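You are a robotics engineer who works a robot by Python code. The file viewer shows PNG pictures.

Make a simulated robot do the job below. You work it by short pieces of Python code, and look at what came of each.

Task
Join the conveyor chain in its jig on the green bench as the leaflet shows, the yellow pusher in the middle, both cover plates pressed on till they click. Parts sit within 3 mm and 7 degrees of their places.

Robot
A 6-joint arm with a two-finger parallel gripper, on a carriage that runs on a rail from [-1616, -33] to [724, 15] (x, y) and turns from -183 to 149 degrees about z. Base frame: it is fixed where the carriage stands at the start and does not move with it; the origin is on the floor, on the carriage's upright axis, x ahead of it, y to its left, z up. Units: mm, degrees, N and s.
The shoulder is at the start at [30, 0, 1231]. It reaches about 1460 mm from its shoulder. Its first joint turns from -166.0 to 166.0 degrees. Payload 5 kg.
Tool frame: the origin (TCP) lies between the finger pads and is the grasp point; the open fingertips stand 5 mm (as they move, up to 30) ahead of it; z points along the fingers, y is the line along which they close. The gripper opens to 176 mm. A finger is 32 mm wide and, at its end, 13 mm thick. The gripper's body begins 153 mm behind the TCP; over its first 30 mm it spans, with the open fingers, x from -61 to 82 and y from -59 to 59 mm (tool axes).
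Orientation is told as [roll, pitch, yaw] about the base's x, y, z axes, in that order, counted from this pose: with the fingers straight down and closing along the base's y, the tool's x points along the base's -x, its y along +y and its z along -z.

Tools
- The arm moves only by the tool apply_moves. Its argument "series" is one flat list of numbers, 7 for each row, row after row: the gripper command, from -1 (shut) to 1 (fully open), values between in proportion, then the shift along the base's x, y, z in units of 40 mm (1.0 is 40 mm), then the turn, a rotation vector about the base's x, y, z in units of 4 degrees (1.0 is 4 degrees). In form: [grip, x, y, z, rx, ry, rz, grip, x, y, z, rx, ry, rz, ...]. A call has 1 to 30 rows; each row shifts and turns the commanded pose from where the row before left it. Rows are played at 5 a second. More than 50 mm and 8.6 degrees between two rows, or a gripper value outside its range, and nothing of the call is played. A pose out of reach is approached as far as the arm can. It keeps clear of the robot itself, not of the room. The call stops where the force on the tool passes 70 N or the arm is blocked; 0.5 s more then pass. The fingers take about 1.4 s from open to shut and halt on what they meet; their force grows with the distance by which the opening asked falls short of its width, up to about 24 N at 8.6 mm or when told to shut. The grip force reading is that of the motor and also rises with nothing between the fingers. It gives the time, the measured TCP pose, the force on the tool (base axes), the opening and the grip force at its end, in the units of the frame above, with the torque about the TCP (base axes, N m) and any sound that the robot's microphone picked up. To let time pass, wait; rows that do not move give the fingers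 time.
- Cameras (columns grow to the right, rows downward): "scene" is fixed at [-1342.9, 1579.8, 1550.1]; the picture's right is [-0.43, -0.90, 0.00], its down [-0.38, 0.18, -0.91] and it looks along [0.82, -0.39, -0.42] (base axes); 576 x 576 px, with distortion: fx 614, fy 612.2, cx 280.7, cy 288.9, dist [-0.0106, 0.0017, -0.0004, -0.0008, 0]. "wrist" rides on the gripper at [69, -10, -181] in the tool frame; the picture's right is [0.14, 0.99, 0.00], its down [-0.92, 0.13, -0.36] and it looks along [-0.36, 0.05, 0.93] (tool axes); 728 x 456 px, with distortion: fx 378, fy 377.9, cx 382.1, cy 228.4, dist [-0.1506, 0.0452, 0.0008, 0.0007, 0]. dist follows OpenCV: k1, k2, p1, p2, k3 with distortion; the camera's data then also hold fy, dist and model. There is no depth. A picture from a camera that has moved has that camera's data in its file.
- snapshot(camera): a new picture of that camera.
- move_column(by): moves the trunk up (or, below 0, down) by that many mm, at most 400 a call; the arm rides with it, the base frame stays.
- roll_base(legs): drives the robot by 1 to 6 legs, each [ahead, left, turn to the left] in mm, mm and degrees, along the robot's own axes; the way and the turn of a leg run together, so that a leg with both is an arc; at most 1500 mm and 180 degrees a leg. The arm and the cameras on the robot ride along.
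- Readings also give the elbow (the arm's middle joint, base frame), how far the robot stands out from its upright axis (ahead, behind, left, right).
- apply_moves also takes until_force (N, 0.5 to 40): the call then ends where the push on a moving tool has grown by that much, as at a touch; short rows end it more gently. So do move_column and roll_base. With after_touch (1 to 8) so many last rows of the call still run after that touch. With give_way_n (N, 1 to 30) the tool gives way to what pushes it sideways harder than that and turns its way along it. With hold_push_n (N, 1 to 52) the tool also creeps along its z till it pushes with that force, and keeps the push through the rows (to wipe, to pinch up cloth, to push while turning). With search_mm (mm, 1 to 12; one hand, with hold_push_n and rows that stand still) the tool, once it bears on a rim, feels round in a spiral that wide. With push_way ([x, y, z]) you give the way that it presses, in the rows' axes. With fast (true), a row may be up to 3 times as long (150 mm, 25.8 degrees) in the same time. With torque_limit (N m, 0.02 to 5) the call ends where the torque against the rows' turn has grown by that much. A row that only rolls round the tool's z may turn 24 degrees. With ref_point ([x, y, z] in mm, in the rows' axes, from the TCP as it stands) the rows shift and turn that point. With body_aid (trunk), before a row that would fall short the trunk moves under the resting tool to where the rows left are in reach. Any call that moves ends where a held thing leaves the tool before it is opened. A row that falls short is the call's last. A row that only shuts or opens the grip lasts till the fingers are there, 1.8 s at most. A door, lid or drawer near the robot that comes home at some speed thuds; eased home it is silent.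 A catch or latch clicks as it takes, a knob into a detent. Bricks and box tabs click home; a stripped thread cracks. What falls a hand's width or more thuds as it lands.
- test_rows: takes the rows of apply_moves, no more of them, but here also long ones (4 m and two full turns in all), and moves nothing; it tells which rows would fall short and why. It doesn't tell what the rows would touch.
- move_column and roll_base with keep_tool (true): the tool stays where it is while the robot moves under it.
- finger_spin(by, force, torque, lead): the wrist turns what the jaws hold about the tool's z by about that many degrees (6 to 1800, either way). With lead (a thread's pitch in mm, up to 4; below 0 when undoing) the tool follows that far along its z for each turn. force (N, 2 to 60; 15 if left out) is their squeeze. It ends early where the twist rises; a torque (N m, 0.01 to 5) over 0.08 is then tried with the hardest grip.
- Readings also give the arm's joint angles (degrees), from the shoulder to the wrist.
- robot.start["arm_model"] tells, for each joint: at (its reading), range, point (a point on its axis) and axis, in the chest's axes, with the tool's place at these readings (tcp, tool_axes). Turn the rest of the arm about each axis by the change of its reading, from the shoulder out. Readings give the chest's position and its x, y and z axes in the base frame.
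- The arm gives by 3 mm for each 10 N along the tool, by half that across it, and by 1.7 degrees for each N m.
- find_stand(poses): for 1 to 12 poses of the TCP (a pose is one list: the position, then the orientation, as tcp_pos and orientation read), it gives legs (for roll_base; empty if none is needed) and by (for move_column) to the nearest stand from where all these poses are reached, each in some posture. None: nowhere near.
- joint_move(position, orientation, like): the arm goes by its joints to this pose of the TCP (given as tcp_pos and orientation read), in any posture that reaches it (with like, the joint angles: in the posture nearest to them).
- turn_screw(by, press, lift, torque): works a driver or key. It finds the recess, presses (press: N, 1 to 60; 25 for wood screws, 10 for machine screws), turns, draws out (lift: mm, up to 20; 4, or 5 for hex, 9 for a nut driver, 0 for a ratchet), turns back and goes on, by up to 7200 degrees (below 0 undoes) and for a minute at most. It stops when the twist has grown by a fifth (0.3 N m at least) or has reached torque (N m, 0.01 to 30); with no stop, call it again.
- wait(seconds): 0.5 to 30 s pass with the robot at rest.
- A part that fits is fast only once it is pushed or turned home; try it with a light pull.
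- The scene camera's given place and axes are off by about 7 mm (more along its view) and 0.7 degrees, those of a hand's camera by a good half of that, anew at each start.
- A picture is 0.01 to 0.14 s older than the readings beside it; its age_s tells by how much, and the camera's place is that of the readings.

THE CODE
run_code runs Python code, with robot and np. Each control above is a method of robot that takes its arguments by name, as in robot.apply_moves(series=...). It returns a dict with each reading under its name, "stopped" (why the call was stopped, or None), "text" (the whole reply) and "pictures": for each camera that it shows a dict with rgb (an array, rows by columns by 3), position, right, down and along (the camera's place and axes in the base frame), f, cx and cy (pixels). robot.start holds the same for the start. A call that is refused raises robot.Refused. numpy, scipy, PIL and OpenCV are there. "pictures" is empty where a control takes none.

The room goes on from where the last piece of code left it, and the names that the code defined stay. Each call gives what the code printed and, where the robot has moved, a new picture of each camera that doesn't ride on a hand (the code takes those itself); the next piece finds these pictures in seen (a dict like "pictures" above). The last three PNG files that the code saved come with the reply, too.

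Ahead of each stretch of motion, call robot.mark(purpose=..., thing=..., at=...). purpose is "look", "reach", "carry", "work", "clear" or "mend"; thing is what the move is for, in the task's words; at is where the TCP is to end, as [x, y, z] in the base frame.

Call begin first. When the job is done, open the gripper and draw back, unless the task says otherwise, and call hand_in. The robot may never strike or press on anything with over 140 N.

Request:
begin()

```text
The code runs in /workdir/runs/start0.
clock: 0.0
tcp_pos: [612.8, 57.2, 1113.7]
orientation: [0.0, -0.1, 0.0]
ft_force: [0.7, -0.1, -0.2]
moment: [-0.02, 0.02, 0.02]
opening: 175.8
finger_force: 0.0
joint angles: [-5.6, 22.3, 0.0, 124.3, 0.0, 33.4, 5.6]
elbow: [314.7, 26.8, 1813.0]
trunk travel left (down, up): [-198.0, 152.0]
robot x, y, heading: [0.2, 4.1, 0.2]
stands out: [957.0, 1848.0, 361.0, 247.0]
chest position: [-0.5, 0.1, 1231.6]
chest axes: [[1.0, 0.0, 0.0], [0.0, 1.0, 0.0], [0.0, 0.0, 1.0]]
at 0 s; pictures: scene
```

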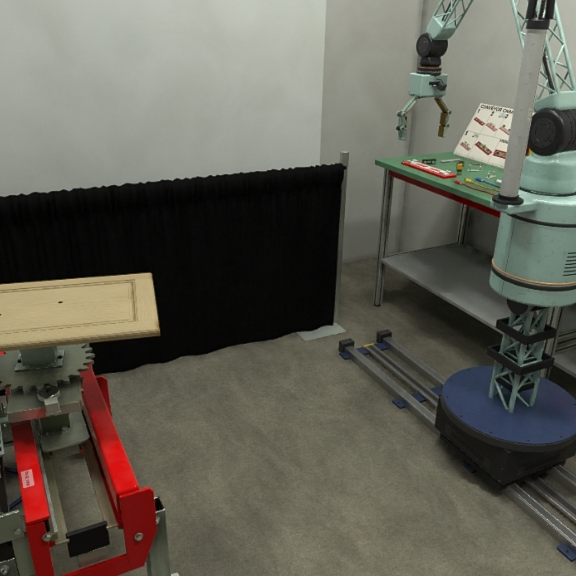

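```python
import cv2, json
from PIL import Image
print({k:v for k,v in robot.start.items() if k not in('pictures',)})
s=robot.snapshot(camera='scene')['pictures']['scene']
print({k:v for k,v in s.items() if k!='rgb'})
im=Image.fromarray(s['rgb']).crop((360,80,540,230)).resize((1080,900),Image.BICUBIC); im.save('a.png')
w=robot.snapshot(camera='wrist')['pictures']['wrist']
print({k:v for k,v in w.items() if k!='rgb'})
Image.fromarray(w['rgb']).save('w.png')
```

```text
{'stopped': None, 'text': 'clock: 0.0\ntcp_pos: [612.8, 57.2, 1113.7]\norientation: [0.0, -0.1, 0.0]\nft_force: [0.7, -0.1, -0.2]\nmoment: [-0.02, 0.02, 0.02]\nopening: 175.8\nfinger_force: 0.0\njoint angles: [-5.6, 22.3, 0.0, 124.3, 0.0, 33.4, 5.6]\nelbow: [314.7, 26.8, 1813.0]\ntrunk travel left (down, up): [-198.0, 152.0]\nrobot x, y, heading: [0.2, 4.1, 0.2]\nstands out: [957.0, 1848.0, 361.0, 247.0]\nchest position: [-0.5, 0.1, 1231.6]\nchest axes: [[1.0, 0.0, 0.0], [0.0, 1.0, 0.0], [0.0, 0.0, 1.0]]', 'clock': 0.0, 'tcp_pos': [612.8, 57.2, 1113.7], 'orientation': [0.0, -0.1, 0.0], 'ft_force': [0.7, -0.1, -0.2], 'moment': [-0.02, 0.02, 0.02], 'opening': 175.8, 'finger_force': 0.0, 'joint angles': [-5.6, 22.3, 0.0, 124.3, 0.0, 33.4, 5.6], 'elbow': [314.7, 26.8, 1813.0], 'trunk travel left (down, up)': [-198.0, 152.0], 'robot x, y, heading': [0.2, 4.1, 0.2], 'stands out': [957.0, 1848.0, 361.0, 247.0], 'chest position': [-0.5, 0.1, 1231.6], 'chest axes': [[1.0, 0.0, 0.0], [0.0, 1.0, 0.0], [0.0, 0.0, 1.0]], 'arm_model': {'at': [-5.59, 22.26, 0.0, 124.35, 0.0, 33.39, 5.59], 'range': [[-164.0, 164.0], [-84.0, 118.0], [0.0, 0.0], [2.0, 147.0], [-164.0, 164.0], [-115.0, 115.0], [-172.0, 172.0]], 'point': [[30.0, 0.0, -178.0], [30.0, 0.0, 0.0], [103.5, 7.2, 180.4], [316.4, 28.0, 584.1], [436.2, 39.8, 483.2], [611.4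, 56.9, 216.2], [611.4, 56.9, 146.2]], 'axis': [[0.0, 0.0, -1.0], [-0.0974, 0.9952, 0.0], [0.0, 0.0, 0.0], [-0.0974, 0.9952, 0.0], [0.5478, 0.0536, -0.8349], [-0.0975, 0.9952, 0.0], [0.0, 0.0, -1.0]], 'slides': [False, False, False, False, False, False, False], 'tcp': [611.4, 56.9, -116.8], 'tool_axes': [[-1.0, 0.0, 0.0], [0.0, 1.0, 0.0], [0.0, 0.0, -1.0]]}}
{'position': array([-1342.9,  1579.8,  1550.1]), 'right': array([-0.4255, -0.9049,  0.    ]), 'down': array([-0.3776,  0.1776, -0.9088]), 'along': array([ 0.8224, -0.3867, -0.4173]), 'f': 614.0, 'cx': 280.7, 'cy': 288.9, 'fy': 612.2, 'dist': array([-0.0106,  0.0017, -0.0004, -0.0008,  0.    ]), 'model': 'radial', 'age_s': 0.112}
{'position': array([ 541.5,   46. , 1295. ]), 'right': array([-0.1388,  0.9903,  0.0012]), 'down': array([0.9232, 0.1289, 0.3622]), 'along': array([ 0.3586,  0.0514, -0.9321]), 'f': 378.0, 'cx': 382.1, 'cy': 228.4, 'fy': 377.9, 'dist': array([-0.1506,  0.0452,  0.0008,  0.0007,  0.    ]), 'model': 'radial', 'age_s': 0.046}
at 0 s; pictures: a.png, w.png
```

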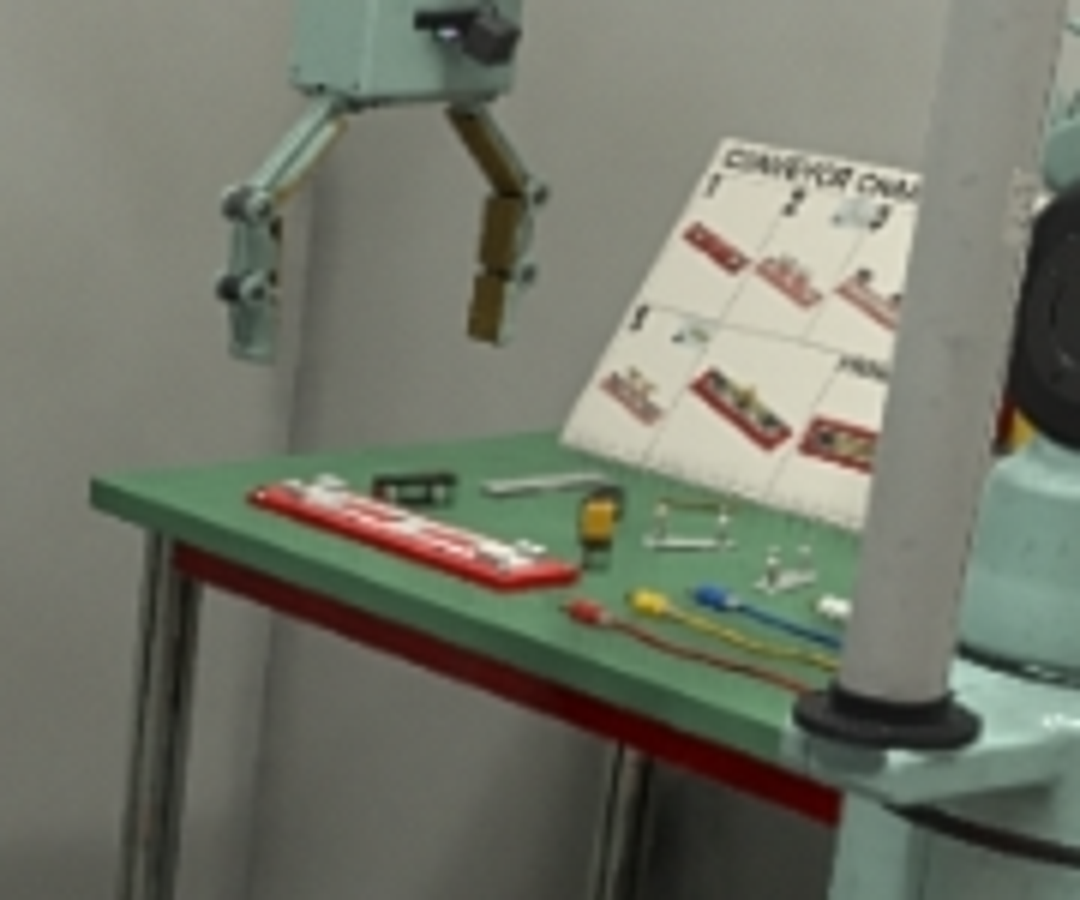

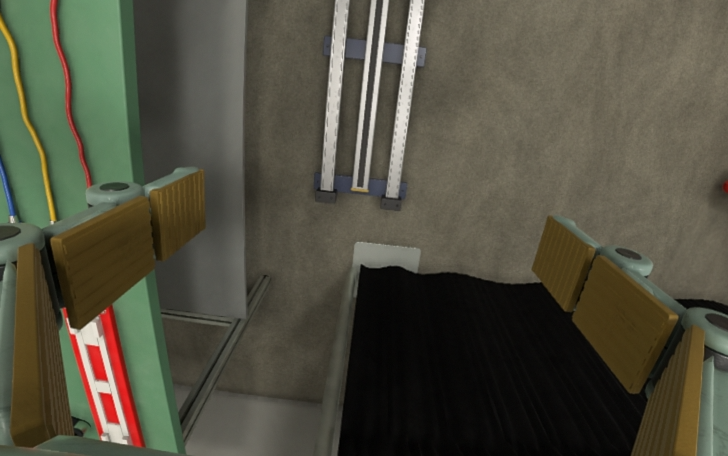

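```python
from scipy.spatial.transform import Rotation as Rot
def K(p): return np.array([[p['f'],0,p['cx']],[0,p['fy'],p['cy']],[0,0,1.]])
def RC(p):
    M=np.array([p['right'],p['down'],p['along']]).T
    u,_,vt=np.linalg.svd(M); return u@vt
def ray(p,uv):
    n=cv2.undistortPointsIter(np.array([[uv]],float),K(p),np.array(p['dist']),None,None,(3,100,1e-9))[0,0]
    d=RC(p)@np.array([n[0],n[1],1]); return np.array(p['position'],float),d/np.linalg.norm(d)
def onz(p,uv,z):
    o,d=ray(p,uv); return o+d*(z-o[2])/d[2]
def proj(p,X):
    X=np.atleast_2d(np.array(X,float)); c=(X-p['position'])@RC(p)
    return cv2.projectPoints(c,np.zeros(3),np.zeros(3),K(p),np.array(p['dist']))[0][:,0]
def tri(obs):
    A=np.zeros((3,3));b=np.zeros(3)
    for p,uv in obs:
        o,d=ray(p,uv);M=np.eye(3)-np.outer(d,d);A+=M;b+=M@o
    X=np.linalg.solve(A,b)
    return X,[np.round(proj(p,X)[0]-uv,1) for p,uv in obs]
np.set_printoptions(precision=1,suppress=True)
S0=s;W0=w
c=lambda u,v:(360+u/6-.5,80+v/6-.5)
print(tri([(s,c(500,580)),(w,(112,308))]))
for z in (800,850,900):
    print(z,[onz(s,c(*q),z) for q in [(92,480),(780,735),(560,440),(860,530),(250,495),(500,580),(415,500),(550,487),(595,565),(690,545),(785,585),(585,610)]], onz(w,(125,100),z), onz(w,(168,400),z))
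```

```text
(array([ 915.9, -332. ,  826.2]), [array([ 0.4, -0. ]), array([1.1, 0.7])])
800 [array([1446.4, -297. ,  800. ]), array([ 560.5, -295.7,  800. ]), array([1402.1, -793.8,  800. ]), array([1005.8, -791.9,  800. ]), array([1336.6, -392. ,  800. ]), array([ 998.1, -398.8,  800. ]), array([1258.7, -513.6,  800. ]), array([1248.8, -656. ,  800. ]), array([1004.9, -502.6,  800. ]), array([1025.6, -621.7,  800. ]), array([ 887. , -599.2,  800. ]), array([ 892.9, -398.7,  800. ])] [ 596.5 -293.6  800. ] [1129.4 -277.   800. ]
850 [array([1260.5, -171.9,  850. ]), array([ 433.6, -170.7,  850. ]), array([1219.1, -635.6,  850. ]), array([ 849.3, -633.8,  850. ]), array([1157.9, -260.6,  850. ]), array([ 842. , -266.9,  850. ]), array([1085.2, -374. ,  850. ]), array([1076. , -506.9,  850. ]), array([ 848.4, -363.8,  850. ]), array([ 867.7, -475. ,  850. ]), array([ 738.4, -454. ,  850. ]), array([ 743.9, -266.8,  850. ])] [ 591.  -259.3  850. ] [1070.  -244.4  850. ]
900 [array([1074.5,  -46.8,  900. ]), array([306.7, -45.7, 900. ]), array([1036.2, -477.3,  900. ]), array([ 692.7, -475.7,  900. ]), array([ 979.3, -129.1,  900. ]), array([ 686., -135.,  900.]), array([ 911.8, -234.5,  900. ]), array([ 903.3, -357.9,  900. ]), array([ 691.9, -225. ,  900. ]), array([ 709.8, -328.2,  900. ]), array([ 589.7, -308.7,  900. ]), array([ 594.8, -134.9,  900. ])] [ 585.4 -225.   900. ] [1010.6 -211.8  900. ]
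at 0 s; pictures: none, as the robot has not moved
```

```python
b=onz(s,(336,326),0);print(b)
o,d=ray(s,(345,152)); t=np.linalg.norm(b[:2]-o[:2])/np.linalg.norm(d[:2]); print(o+d*t)
# leaflet top-left
o,d=ray(s,c(722,138)); print(o+d*(1385-o[0])/d[0])
print(robot.find_stand(poses=[[1250,-650,815,0,0,-90],[1300,-380,815,0,0,-90],[870,-590,815,0,0,-90],[1250,-650,1000,0,0,-90]]))
```

```text
[1154.8   78.6    0. ]
[1150.9   72.1  931.3]
[1385.  -929.6 1072.2]
{'stopped': None, 'text': 'legs: [[614.9, 12.5, 0.0]]\nby: 0.0', 'legs': [[614.9, 12.5, 0.0]], 'by': 0.0, 'pictures': {}}
at 0 s; pictures: scene
```

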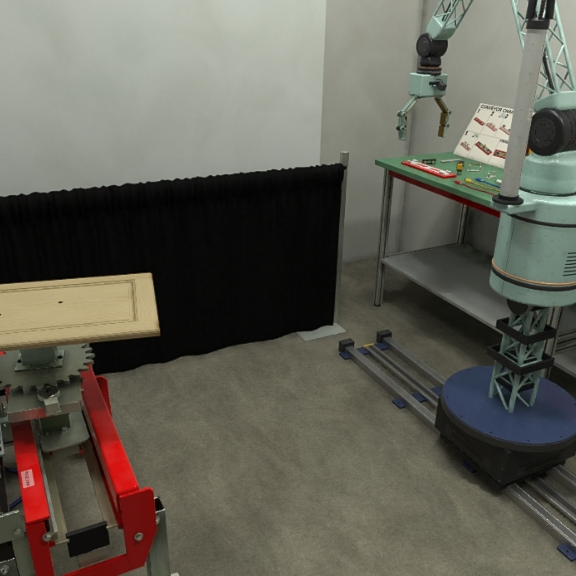

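```python
R0=np.diag([-1.,1,-1])
def Rof(o): return Rot.from_euler('xyz',o,degrees=True)
last=robot.start
def show(r):
    global last; last=r
    print({k:r.get(k) for k in ('stopped','clock','tcp_pos','orientation','ft_force','moment','opening','finger_force')})
    ex=[l for l in r['text'].split('\n') if not l.startswith(('clock','tcp_pos','orientation','ft_force:','moment:','opening','finger_force','elbow','trunk','robot x','stands','chest'))]
    print('  ',ex)
    return r
def g_of(mm): return float(np.clip(mm/88.-1,-1,1))
G=1.0
def rows_path(way,grip=None,v=36,w=7.,g_at=0):
    # way: list of (pos, orient); rows along the polyline
    p=np.array(last['tcp_pos'],float);R=Rof(last['orientation']);rows=[]
    for q,o in way:
        q=np.array(q,float);R2=R if o is None else (o if isinstance(o,Rot) else Rof(o))
        rv=(R2*R.inv()).as_rotvec(degrees=True);d=q-p
        n=max(1,int(np.ceil(max(np.linalg.norm(d)/v,np.linalg.norm(rv)/w))))
        for i in range(n): rows.append([G if (grip is None or len(rows)<g_at) else grip,*(d/n/40),*(rv/n/4)])
        p,R=q,R2
    return rows
def play(rows,**kw):
    global G
    for i in range(0,len(rows),30):
        r=show(robot.apply_moves(series=[float(x) for row in rows[i:i+30] for x in row],**kw))
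        G=rows[i:i+30][-1][0]
        if r['stopped']: break
    return r
def go(way,grip=None,v=36,w=7.,g_at=0,**kw): return play(rows_path(way,grip,v,w,g_at),**kw)
P={}
def snap(name,n=1,scale=2,flip=False):
    ps=[robot.snapshot(camera='wrist') for i in range(n)]
    p=dict(ps[-1]['pictures']['wrist']); p['rgb']=np.mean([q['pictures']['wrist']['rgb'] for q in ps],0).round().astype(np.uint8)
    p['tcp']=np.array(last['tcp_pos']);p['ori']=np.array(last['orientation'])
    P[name]=p
    im=Image.fromarray(p['rgb']).resize((728*scale,456*scale),Image.LANCZOS)
    if flip: im=im.rotate(180)
    im.save(name+'.png'); return p
robot.mark(purpose='reach',thing='conveyor chain parts on the green bench',at=[1228,70,1114])
show(robot.roll_base(legs=[[615,12.5,0]]))
print(last['robot x, y, heading'])
robot.mark(purpose='look',thing='jig, parts and leaflet',at=[1130,-480,1020])
go([((1130,-480,1020),(0,0,-90))])
snap('o1',3)
```

```text
{'stopped': None, 'clock': 3.8, 'tcp_pos': [1217.9, 65.7, 1115.0], 'orientation': [0.1, 0.1, -0.2], 'ft_force': [0.5, 0.3, 0.4], 'moment': [0.04, 0.0, -0.01], 'opening': 175.8, 'finger_force': 0.1}
   ['joint angles: [-5.6, 22.3, 0.0, 124.3, 0.0, 33.4, 5.6]']
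[609.4, 13.4, -0.2]
{'stopped': None, 'clock': 7.4, 'tcp_pos': [1129.3, -482.4, 1022.2], 'orientation': [-0.1, 0.5, -90.1], 'ft_force': [0.4, -0.2, 0.0], 'moment': [-0.07, -0.05, 0.02], 'opening': 175.8, 'finger_force': 0.0}
   ['joint angles: [45.1, 35.7, 0.0, 112.7, 0.7, 32.0, 44.3]', "joints allow a turn about the tool's z of: [120.0, -210.0]"]
at 7 s; pictures: scene, o1.png
```

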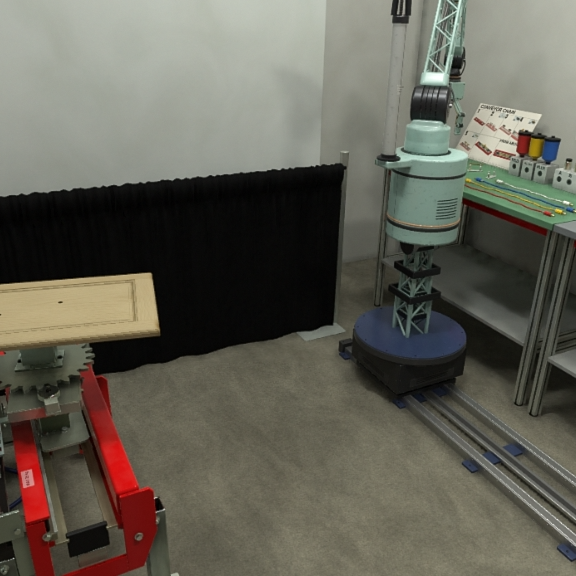

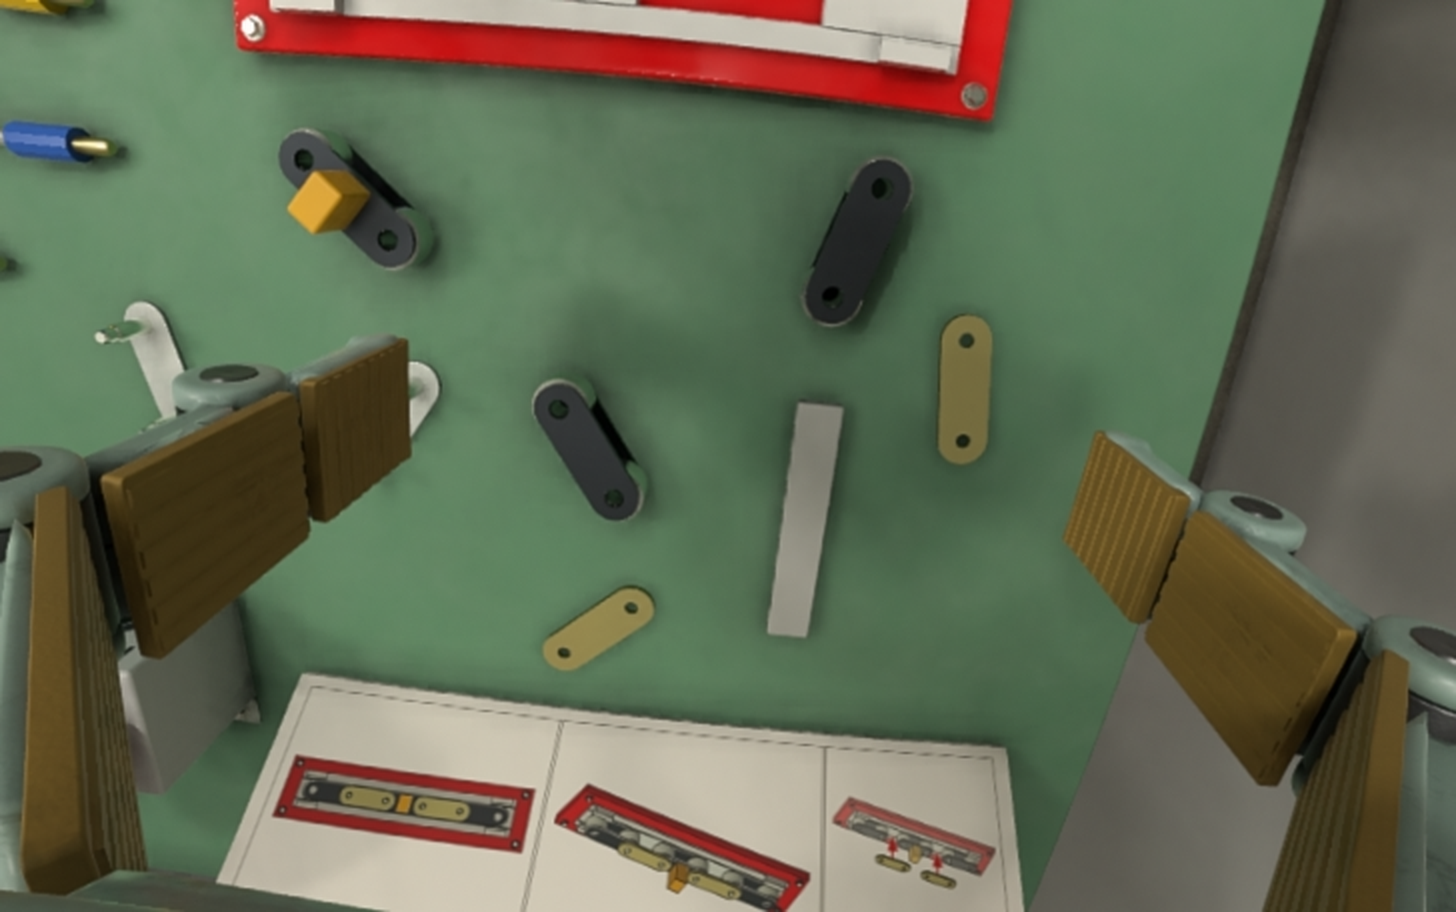

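```python
robot.mark(purpose='look',thing='leaflet',at=[1185,-690,1030])
go([((1185,-690,1030),Rot.from_euler('x',-34,degrees=True)*Rof((0,0,-95)))])
snap('l1',4,flip=True)
```

```text
{'stopped': None, 'clock': 9.1, 'tcp_pos': [1187.4, -685.6, 1028.1], 'orientation': [3.2, -34.1, -95.8], 'ft_force': [1.8, 0.0, -0.6], 'moment': [-0.02, 0.0, -0.01], 'opening': 175.7, 'finger_force': 0.0}
   ['joint angles: [42.6, 42.1, 0.0, 106.8, -76.4, 25.1, 121.6]', "joints allow a turn about the tool's z of: [50.0, -290.0]"]
at 9 s; pictures: scene, l1.png
```

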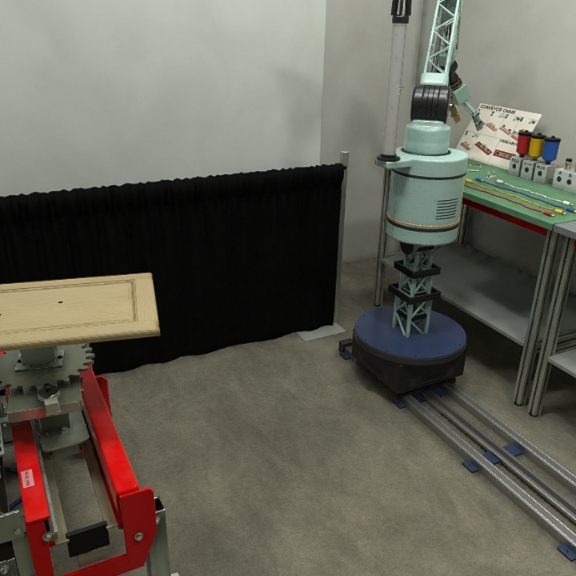

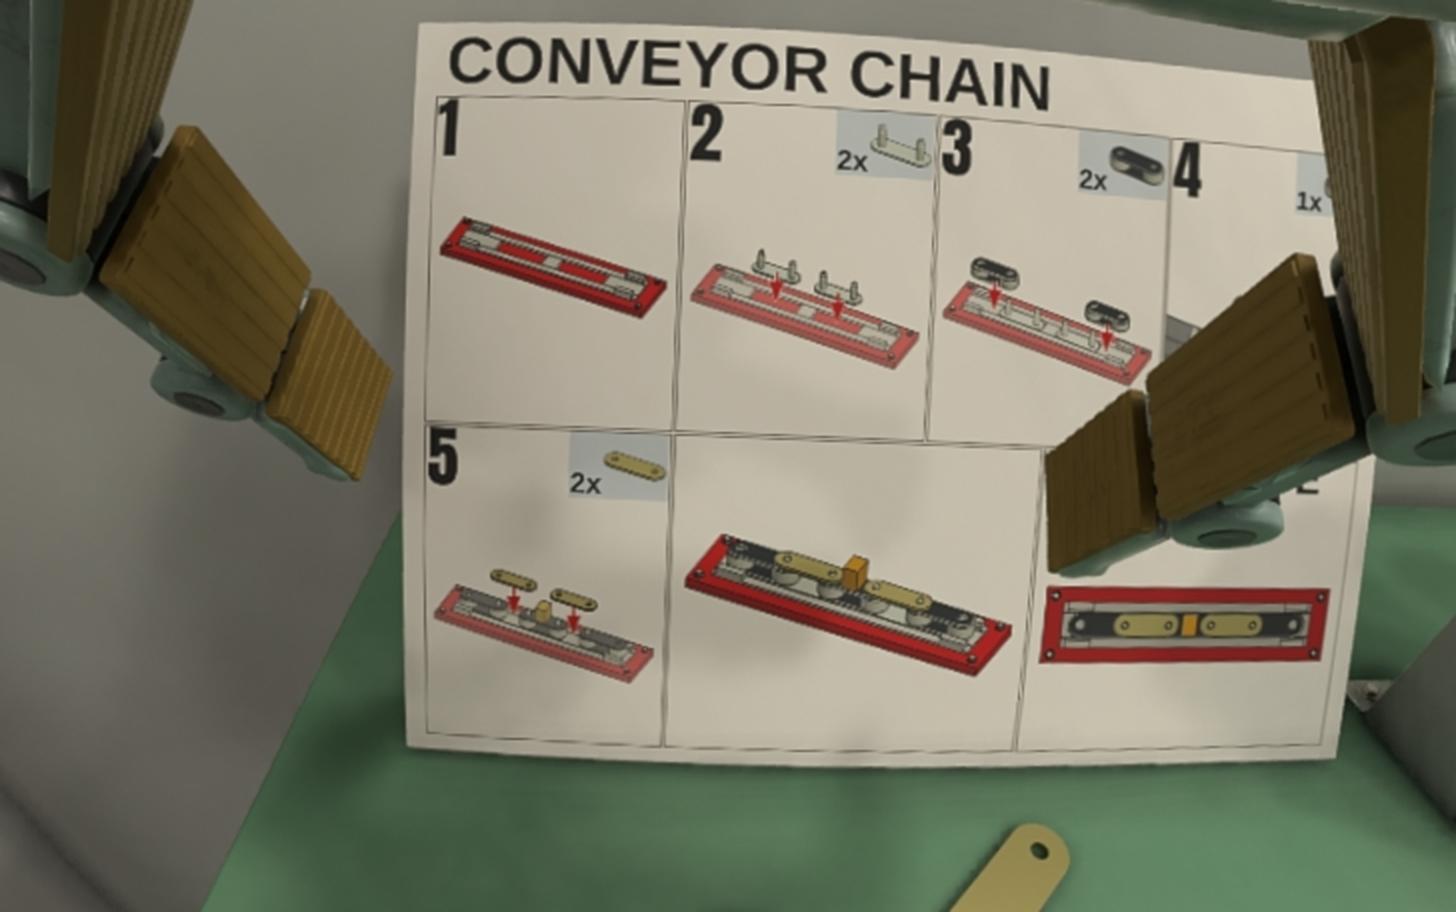

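```python
snap('l1',12,flip=True)
im=Image.fromarray(P['l1']['rgb']).rotate(180)
im.crop((210,45,600,215)).resize((1560,680),Image.LANCZOS).save('a.png')
im.crop((210,205,690,355)).resize((1920,600),Image.LANCZOS).save('b.png')
ss=np.mean([robot.snapshot(camera='scene')['pictures']['scene']['rgb'] for i in range(8)],0).astype(np.uint8)
Image.fromarray(ss).crop((450,90,576,216)).resize((1008,1008),Image.LANCZOS).save('c.png')
```

```text
at 9 s; pictures: a.png, b.png, c.png
```

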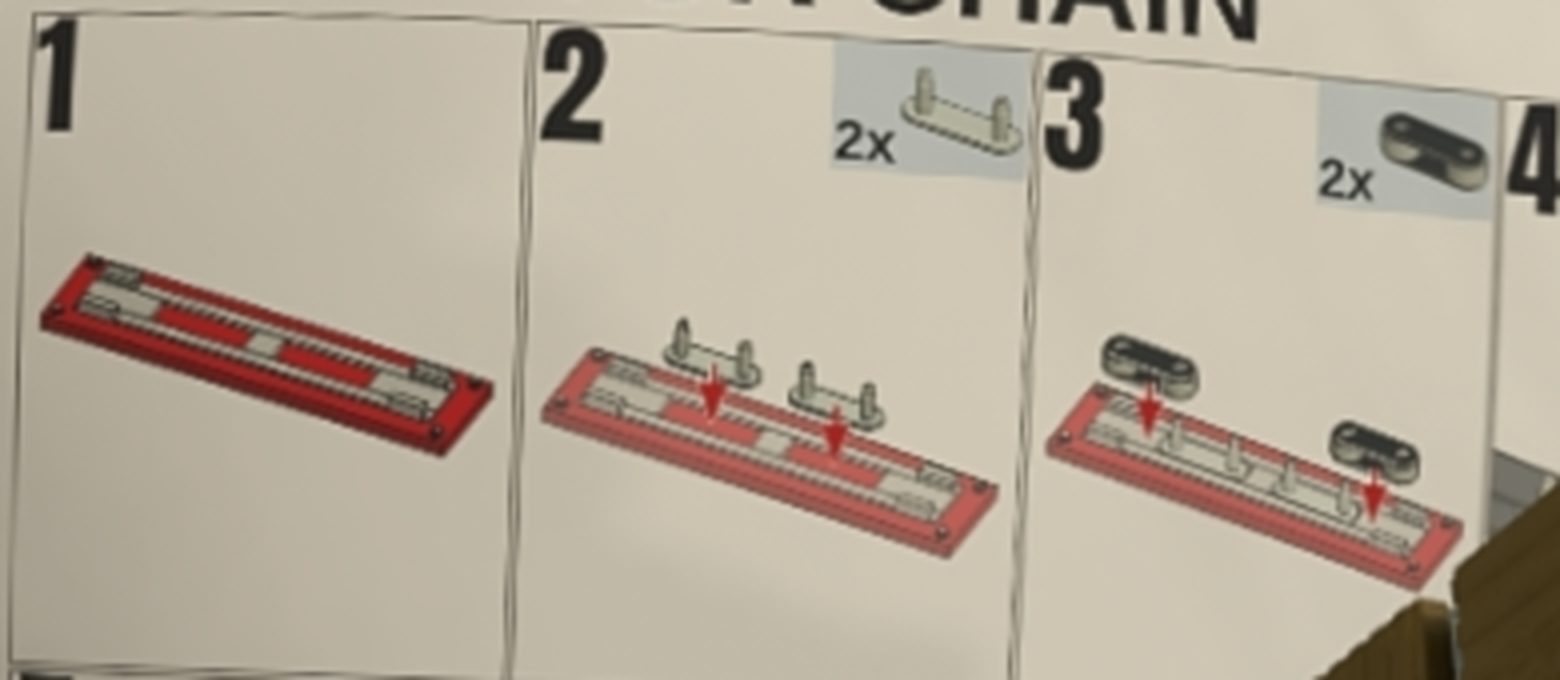

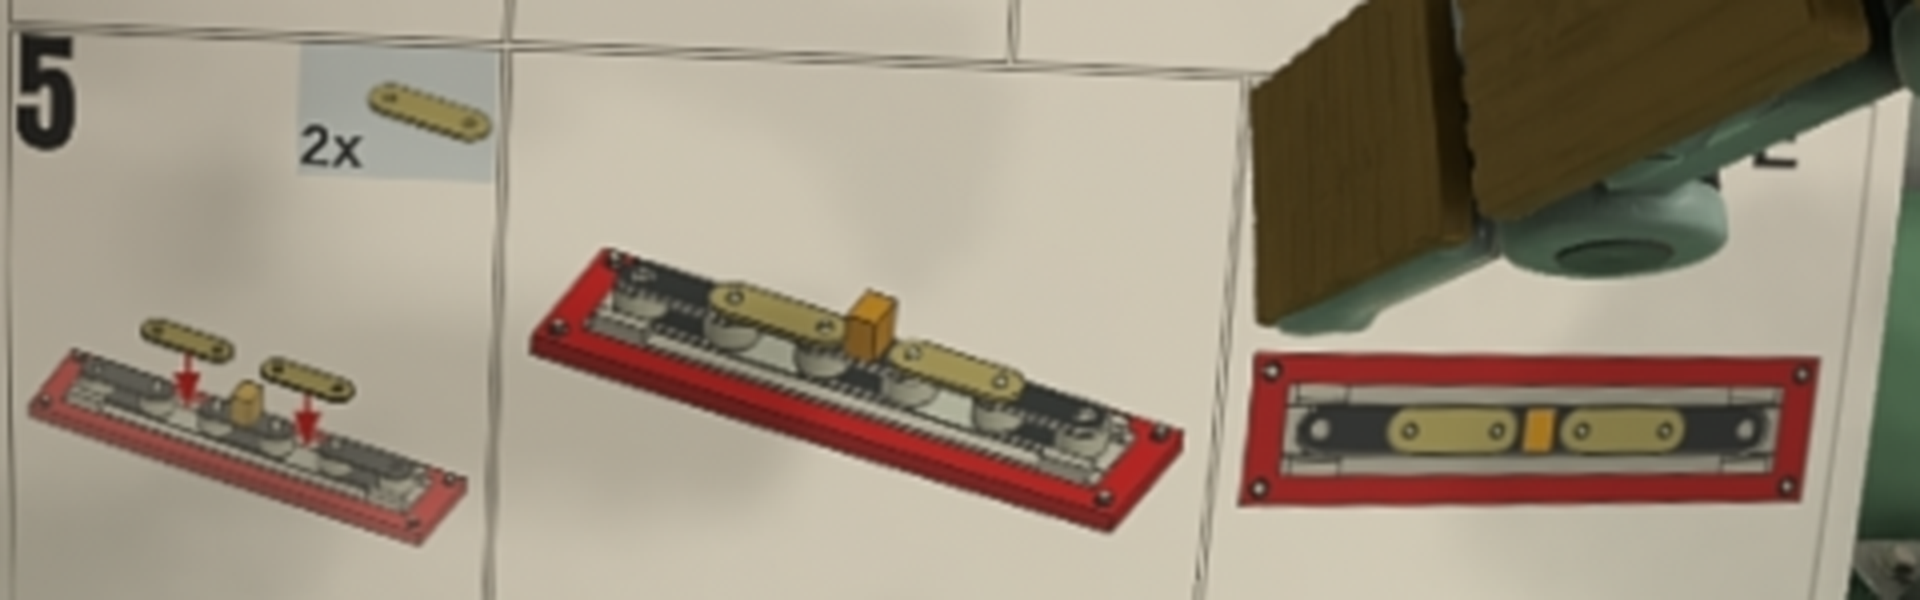

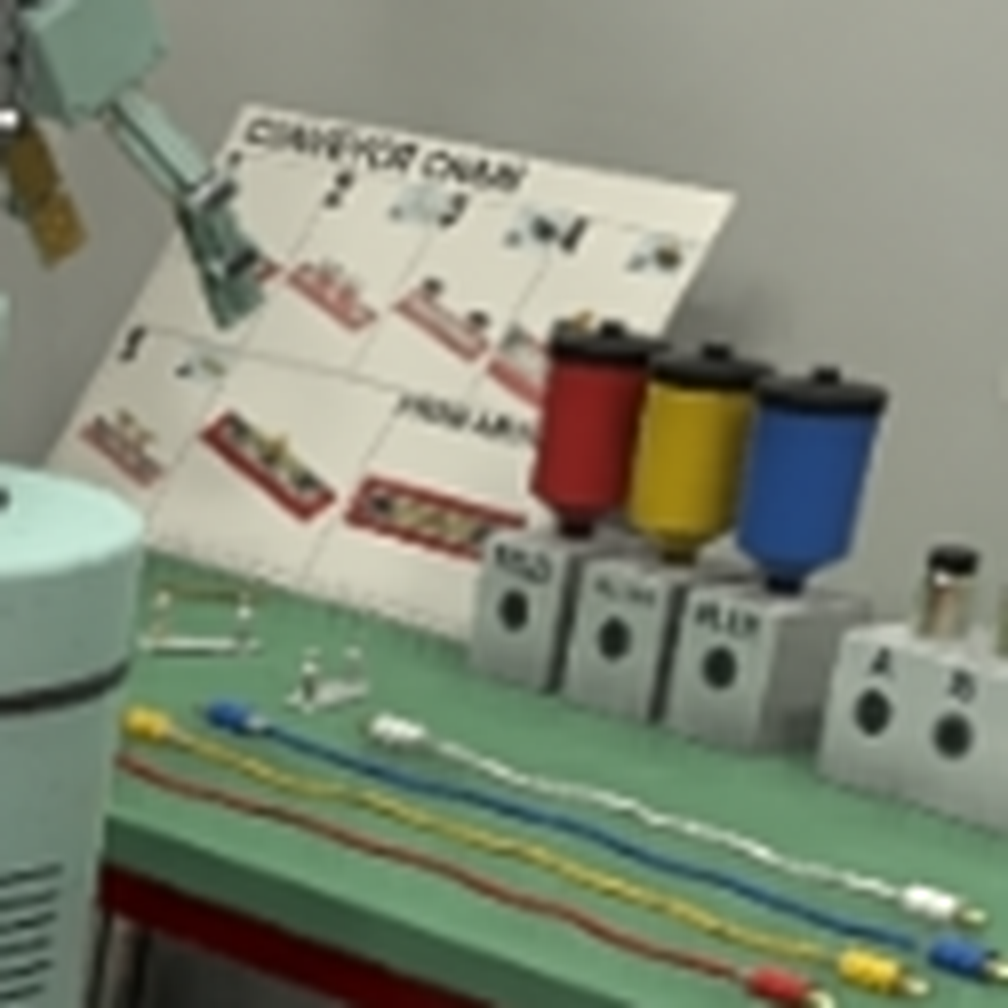

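```python
o1,l1=P['o1'],P['l1']
h=lambda u,v:(u/2-.5,v/2-.5)
hf=lambda u,v:((1456-u)/2-.5,(912-v)/2-.5)
print(tri([(o1,h(564,653)),(l1,hf(1040,851))]))
print(tri([(o1,h(303,673)),(l1,hf(1336,758))]))
print(tri([(o1,h(1006,748)),(l1,hf(407,746))]))
print(tri([(o1,h(548,719)),(l1,hf(1017,750))]))
zb=805
for n,uv,dz in [('pinA',(143,322),4),('pinA2',(180,420),4),('pinB',(420,385),4),('push1',(303,159),25),('push2',(388,240),25),('r1a',(558,409),25),('r1b',(614,498),25),('r2a',(882,188),25),('r2b',(830,295),25),('c1a',(564,653),4),('c1b',(631,607),4),('c2a',(966,341),4),('c2b',(963,441),4),('j1',(238,48),10),('j2',(993,120),10)]:
    print(n,onz(o1,h(*uv),zb+dz))
def crop(p,box,s=6,name='a.png'):
    im=Image.fromarray(p['rgb']).crop(box); im=im.resize((im.width*s,im.height*s),Image.BICUBIC); im.save(name); return im
crop(o1,(20,40,260,280),5)
```

```text
(array([1043.4, -674.4,  857.3]), [array([ 1. , -1.2]), array([-1.1,  1.8])])
(array([ 885. , -717. ,  857.2]), [array([ 0.7, -1. ]), array([-0.5,  1.3])])
(array([1297.9, -696.6,  873.3]), [array([ 0.9, -0.2]), array([-1.3,  0.3])])
(array([1033.2, -730.5,  846.8]), [array([ 1.7, -2.2]), array([-1.7,  3.1])])
pinA [ 773.3 -529.7  809. ]
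pinA2 [ 789.4 -587.5  809. ]
pinB [ 943.5 -547.3  809. ]
push1 [ 891.3 -430.9  830. ]
push2 [ 936.2 -466.5  830. ]
r1a [1027.8 -543.9  830. ]
r1b [1060.5 -590.6  830. ]
r2a [1175.  -412.7  830. ]
r2b [1158.7 -466.9  830. ]
c1a [1031.5 -712.5  809. ]
c1b [1071.9 -671.8  809. ]
c2a [1237.1 -483.3  809. ]
c2b [1248.1 -539.1  809. ]
j1 [ 848.3 -380.3  815. ]
j2 [1225.7 -371.8  815. ]
at 9 s; pictures: a.png
```

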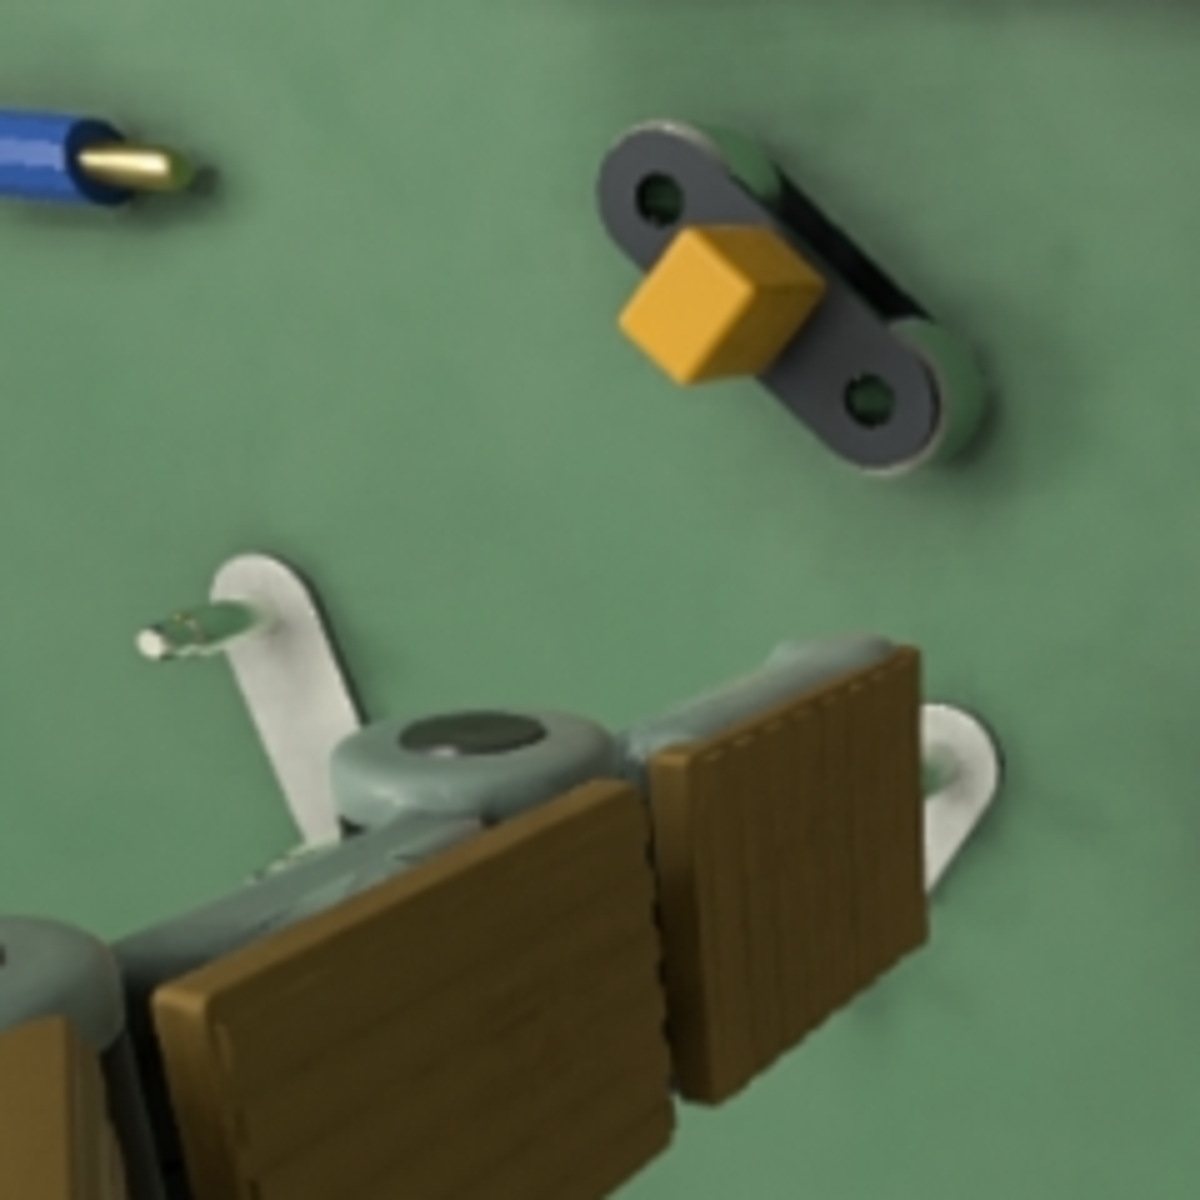

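```python
robot.mark(purpose='reach',thing='first pin link',at=[948,-550,990])
go([((948,-550,990),(0,0,-35))])
snap('h1',6)
```

```text
{'stopped': None, 'clock': 11.8, 'tcp_pos': [946.0, -552.7, 986.9], 'orientation': [0.2, -0.8, -34.8], 'ft_force': [-0.8, -0.3, 0.6], 'moment': [0.04, -0.03, 0.0], 'opening': 175.9, 'finger_force': 0.1}
   ['joint angles: [61.4, 35.4, 0.0, 121.5, 1.4, 22.5, -28.0]', "joints allow a turn about the tool's z of: [200.0, -140.0]"]
at 12 s; pictures: scene, h1.png
```

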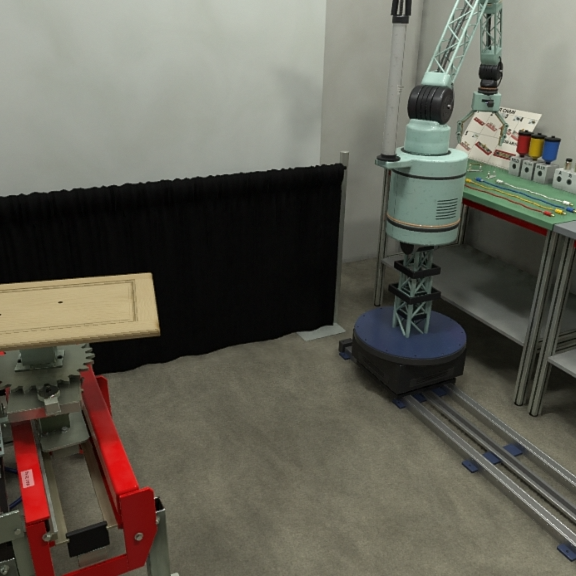

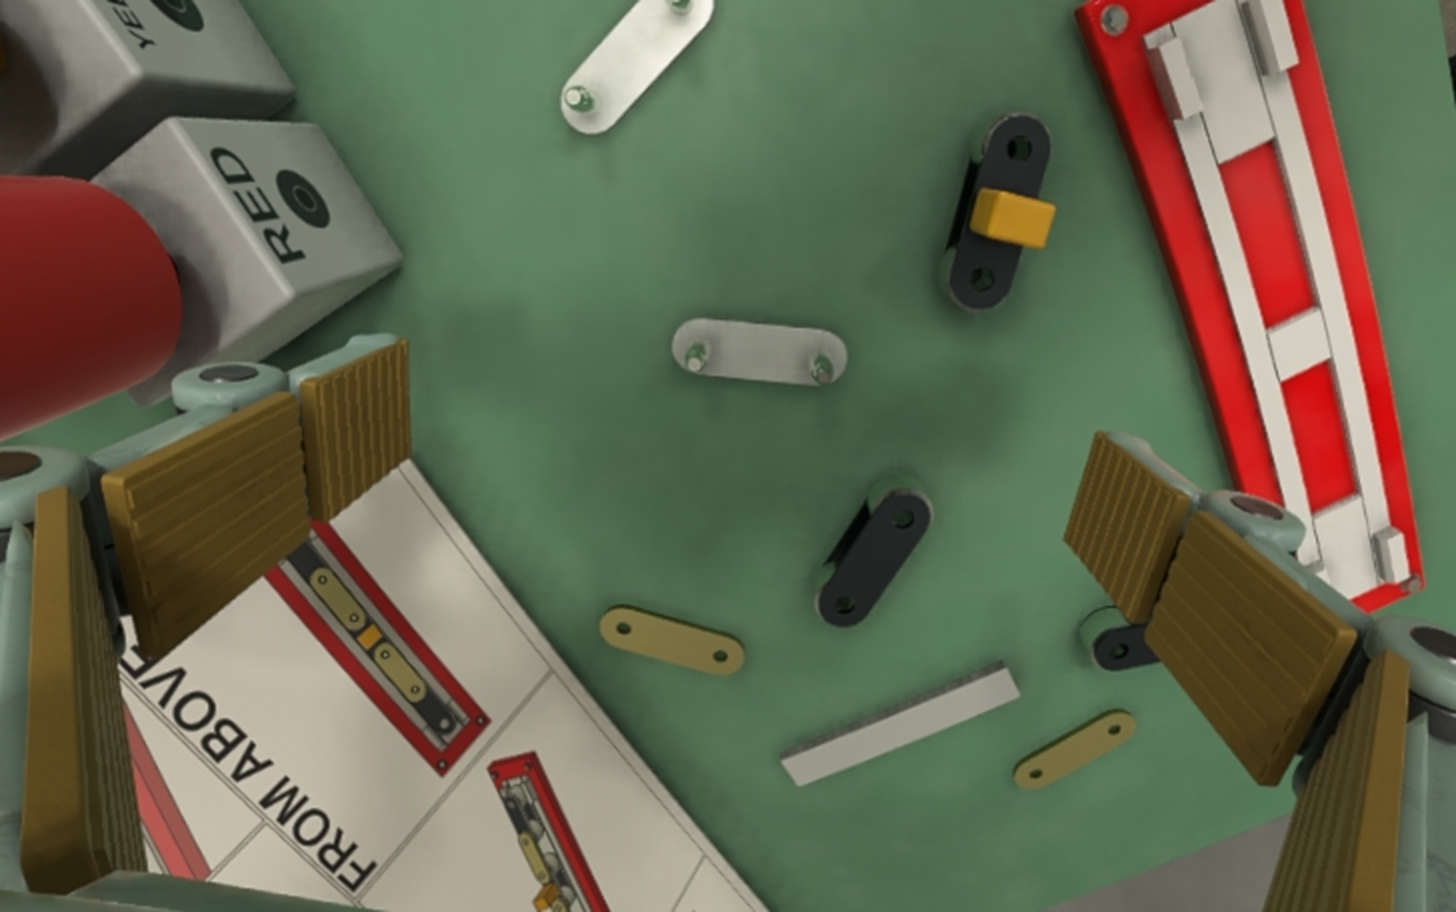

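```python
h1=P['h1']
obs={
'c1a':[('o1',h(564,653)),('l1',hf(1040,851)),('h1',h(623.5,628.5))],
'c1b':[('o1',h(631,607.5)),('h1',h(720.5,656))],
'c2a':[('o1',h(966.5,341)),('h1',h(1114.5,730))],
'c2b':[('o1',h(963,441)),('h1',h(1035.5,773.5))],
'r1a':[('o1',h(558.5,409)),('h1',h(903,517.5))],
'r1b':[('o1',h(614,498)),('h1',h(845,604))],
'r2b':[('o1',h(830.5,295)),('h1',h(1119.5,650))],
'pa':[('o1',h(303.5,159.5)),('h1',h(1019.5,148.5))],
'pb':[('o1',h(388,240)),('h1',h(982,278.5))],
'lf1':[('o1',h(303,673)),('l1',hf(1336,758)),('h1',h(412,459))],
'lf2':[('o1',h(561,721)),('l1',hf(1017,750)),('h1',h(552,673))],
'b1':[('o1',h(252,28)),('h1',h(1114,19))],
}
for k,v in obs.items(): print(k,tri([(P[n],uv) for n,uv in v]))
def Tcam(p):
    Rt=Rof(p['ori']).as_matrix()@R0
    return Rt.T@(p['position']-p['tcp']),Rt.T@RC(p)
for n in P: print(Tcam(P[n])[0],np.round(Rot.from_matrix(Tcam(P[n])[1]).as_rotvec(degrees=True),2).tolist())
crop(h1,(320,140,440,210),10)
crop(h1,(520,0,728,320),4,'b.png')
```

```text
c1a (array([1042. , -678.1,  854.1]), [array([ 0.4, -0.3]), array([-0.1,  4.1]), array([ 2.3, -1.7])])
c1b (array([1077.7, -644.1,  854.9]), [array([0.2, 1.3]), array([ 0.9, -1.1])])
c2a (array([1224.1, -476.8,  855.3]), [array([0.3, 1.5]), array([ 0.9, -1. ])])
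c2b (array([1234. , -526.5,  854. ]), [array([0.3, 1.4]), array([ 0.8, -1. ])])
r1a (array([1038.6, -531.2,  871.5]), [array([0.4, 1.6]), array([ 1.1, -1.3])])
r1b (array([1067.4, -572.5,  871.6]), [array([0.3, 1.3]), array([ 0.9, -1.1])])
r2b (array([1155.1, -462.9,  872.6]), [array([0.5, 2.1]), array([ 1.3, -1.4])])
pa (array([ 917.8, -430.6,  871.8]), [array([0.8, 1.4]), array([ 1.3, -1.4])])
pb (array([ 957.1, -462.2,  871.5]), [array([0.6, 1.5]), array([ 1.2, -1.3])])
lf1 (array([ 911.9, -695.7,  887.9]), [array([6.6, 3.9]), array([-7.2,  0.6]), array([ 2. , -5.7])])
lf2 (array([1043.4, -719.1,  864.1]), [array([0.3, 0.1]), array([-0.1,  3.7]), array([ 2.5, -2.2])])
b1 (array([ 890.2, -377.2,  863.9]), [array([0.9, 1.4]), array([ 1.2, -1.3])])
[  68.1  -10.5 -181. ] [-17.54, -15.17, 81.07]
[  67.8   -8.6 -180.6] [-17.54, -15.16, 81.15]
[  70.6  -10.3 -180.8] [-17.5, -15.19, 81.16]
at 12 s; pictures: a.png, b.png
```

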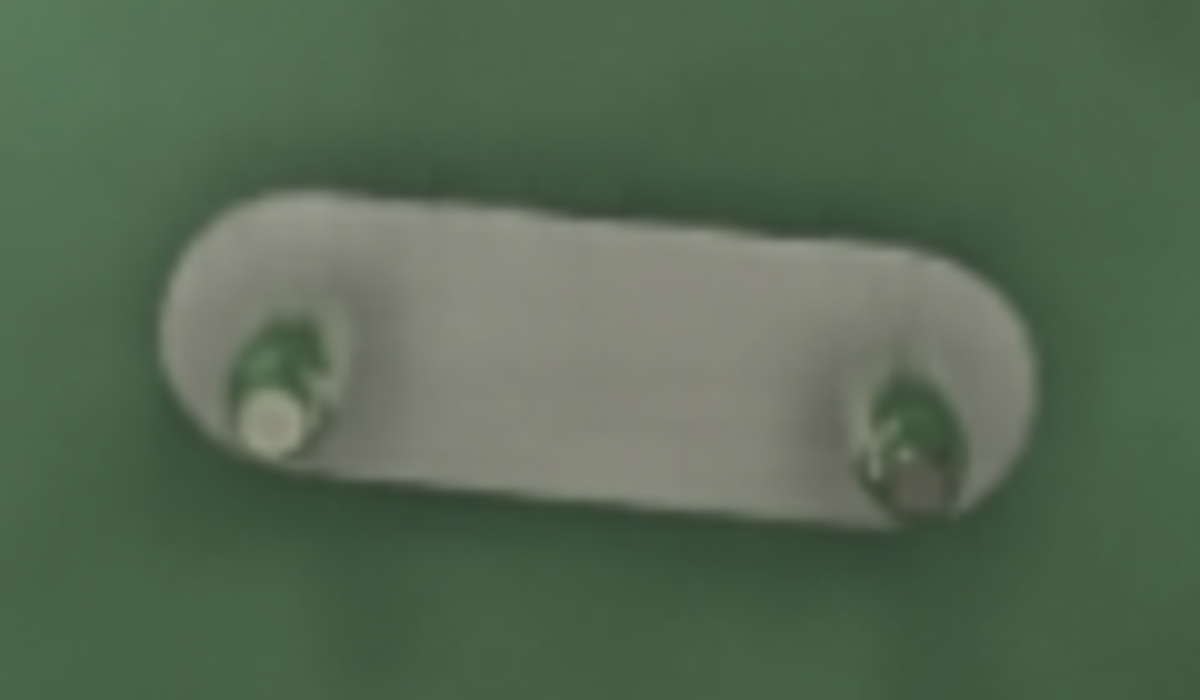

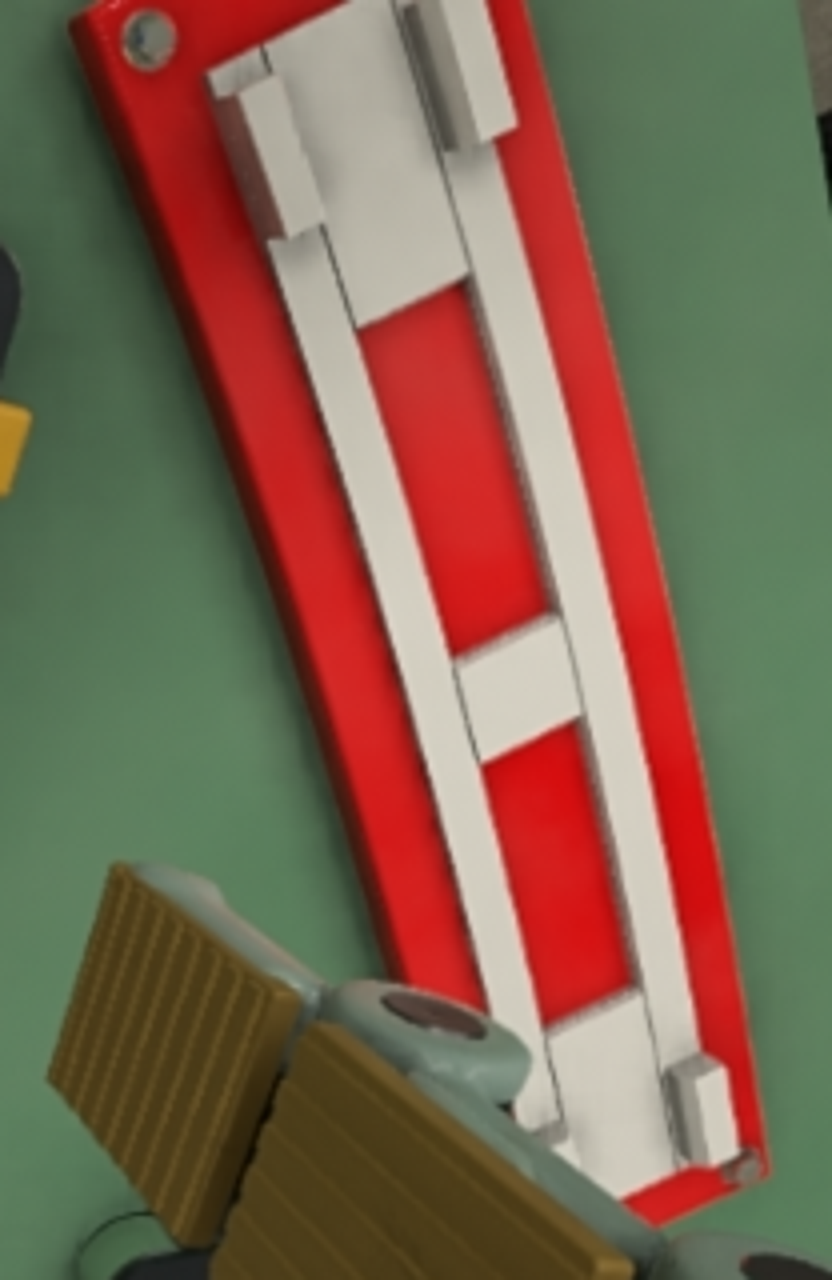

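```python
for i in range(3):
    r=robot.snapshot(camera='wrist'); print(r['text']); print(r['pictures']['wrist']['position'],list(r.keys()))
print(last['tcp_pos'],last['orientation'])
```

```text
taken
[ 879.7 -519.9 1166.7] ['stopped', 'text', 'taken', 'pictures']
taken
[ 879.7 -519.9 1166.7] ['stopped', 'text', 'taken', 'pictures']
taken
[ 879.7 -519.9 1166.7] ['stopped', 'text', 'taken', 'pictures']
[946.0, -552.7, 986.9] [0.2, -0.8, -34.8]
at 12 s; pictures: none, as the robot has not moved
```

```python
show(robot.wait(seconds=0.5))
p=snap('h1',8)
print(Tcam(p)[0],p['position'],np.round(Rot.from_matrix(Tcam(p)[1]).as_rotvec(degrees=True),2).tolist())
W0=dict(W0);W0['tcp']=np.array(robot.start['tcp_pos']);W0['ori']=np.array(robot.start['orientation']);print(Tcam(W0)[0],np.round(Rot.from_matrix(Tcam(W0)[1]).as_rotvec(degrees=True),2).tolist())
import os; os.remove('h1.png')
```

```text
{'stopped': None, 'clock': 12.3, 'tcp_pos': [945.5, -553.7, 987.4], 'orientation': [0.1, -0.4, -35.2], 'ft_force': [-0.3, 0.2, -0.4], 'moment': [0.01, 0.01, -0.02], 'opening': 175.9, 'finger_force': 0.0}
   ['mean force: [0.09, -0.32, 0.13]', 'joint angles: [61.3, 35.5, 0.0, 121.2, 0.8, 23.1, -27.2]']
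[  70.7  -10.4 -180.9] [ 880.5 -521.  1167.8] [-17.4, -15.15, 80.88]
[  71.   -11.2 -181.4] [-17.44, -15.05, 81.04]
at 12 s; pictures: scene
```

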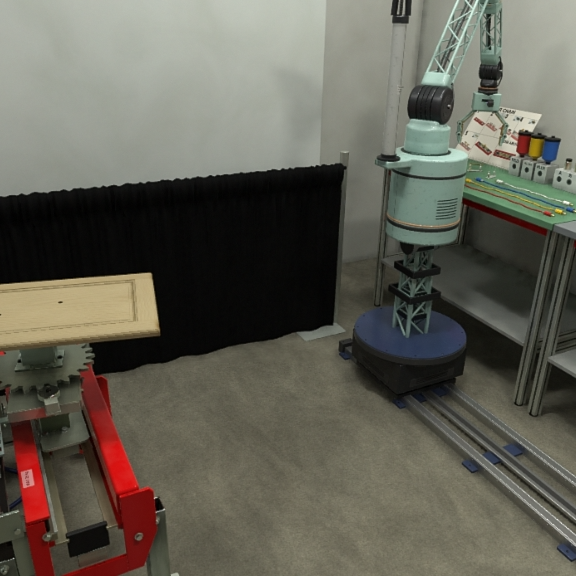

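```python
def flow(a,b,pts):
    g=lambda p:cv2.cvtColor(p['rgb'],cv2.COLOR_RGB2GRAY)
    q,st,_=cv2.calcOpticalFlowPyrLK(g(a),g(b),np.float32(pts).reshape(-1,1,2),None,winSize=(21,21),maxLevel=2)
    return q[:,0]
h1old=h1;h1=P['h1']
pts=[uv for v in obs.values() for n,uv in v if n=='h1']
q=flow(h1old,h1,pts)
np.set_printoptions(precision=2)
for a,b in zip(pts,q): print(np.array(a),b-a,proj(h1,onz(h1old,a,860))[0]-a)
```

```text
[311.25 313.75] [0.73 1.16] [1.81 1.68]
[359.75 327.5 ] [0.92 1.24] [1.81 1.7 ]
[556.75 364.5 ] [1.68 0.99] [2.11 1.7 ]
[517.25 386.25] [1.42 1.37] [2.09 1.88]
[451.   258.25] [0.91 0.6 ] [1.73 1.4 ]
[422.  301.5] [1.01 0.79] [1.81 1.54]
[559.25 324.5 ] [1.45 0.71] [1.96 1.47]
[509.25  73.75] [0.23 0.01] [1.07 1.63]
[490.5  138.75] [0.41 0.15] [1.36 1.41]
[205.5 229. ] [-0.08 -0.02] [2.12 1.64]
[275.5 336. ] [0.71 1.29] [1.78 1.78]
[556.5   9. ] [-0.19  0.39] [0.57 1.92]
at 12 s; pictures: none, as the robot has not moved
```

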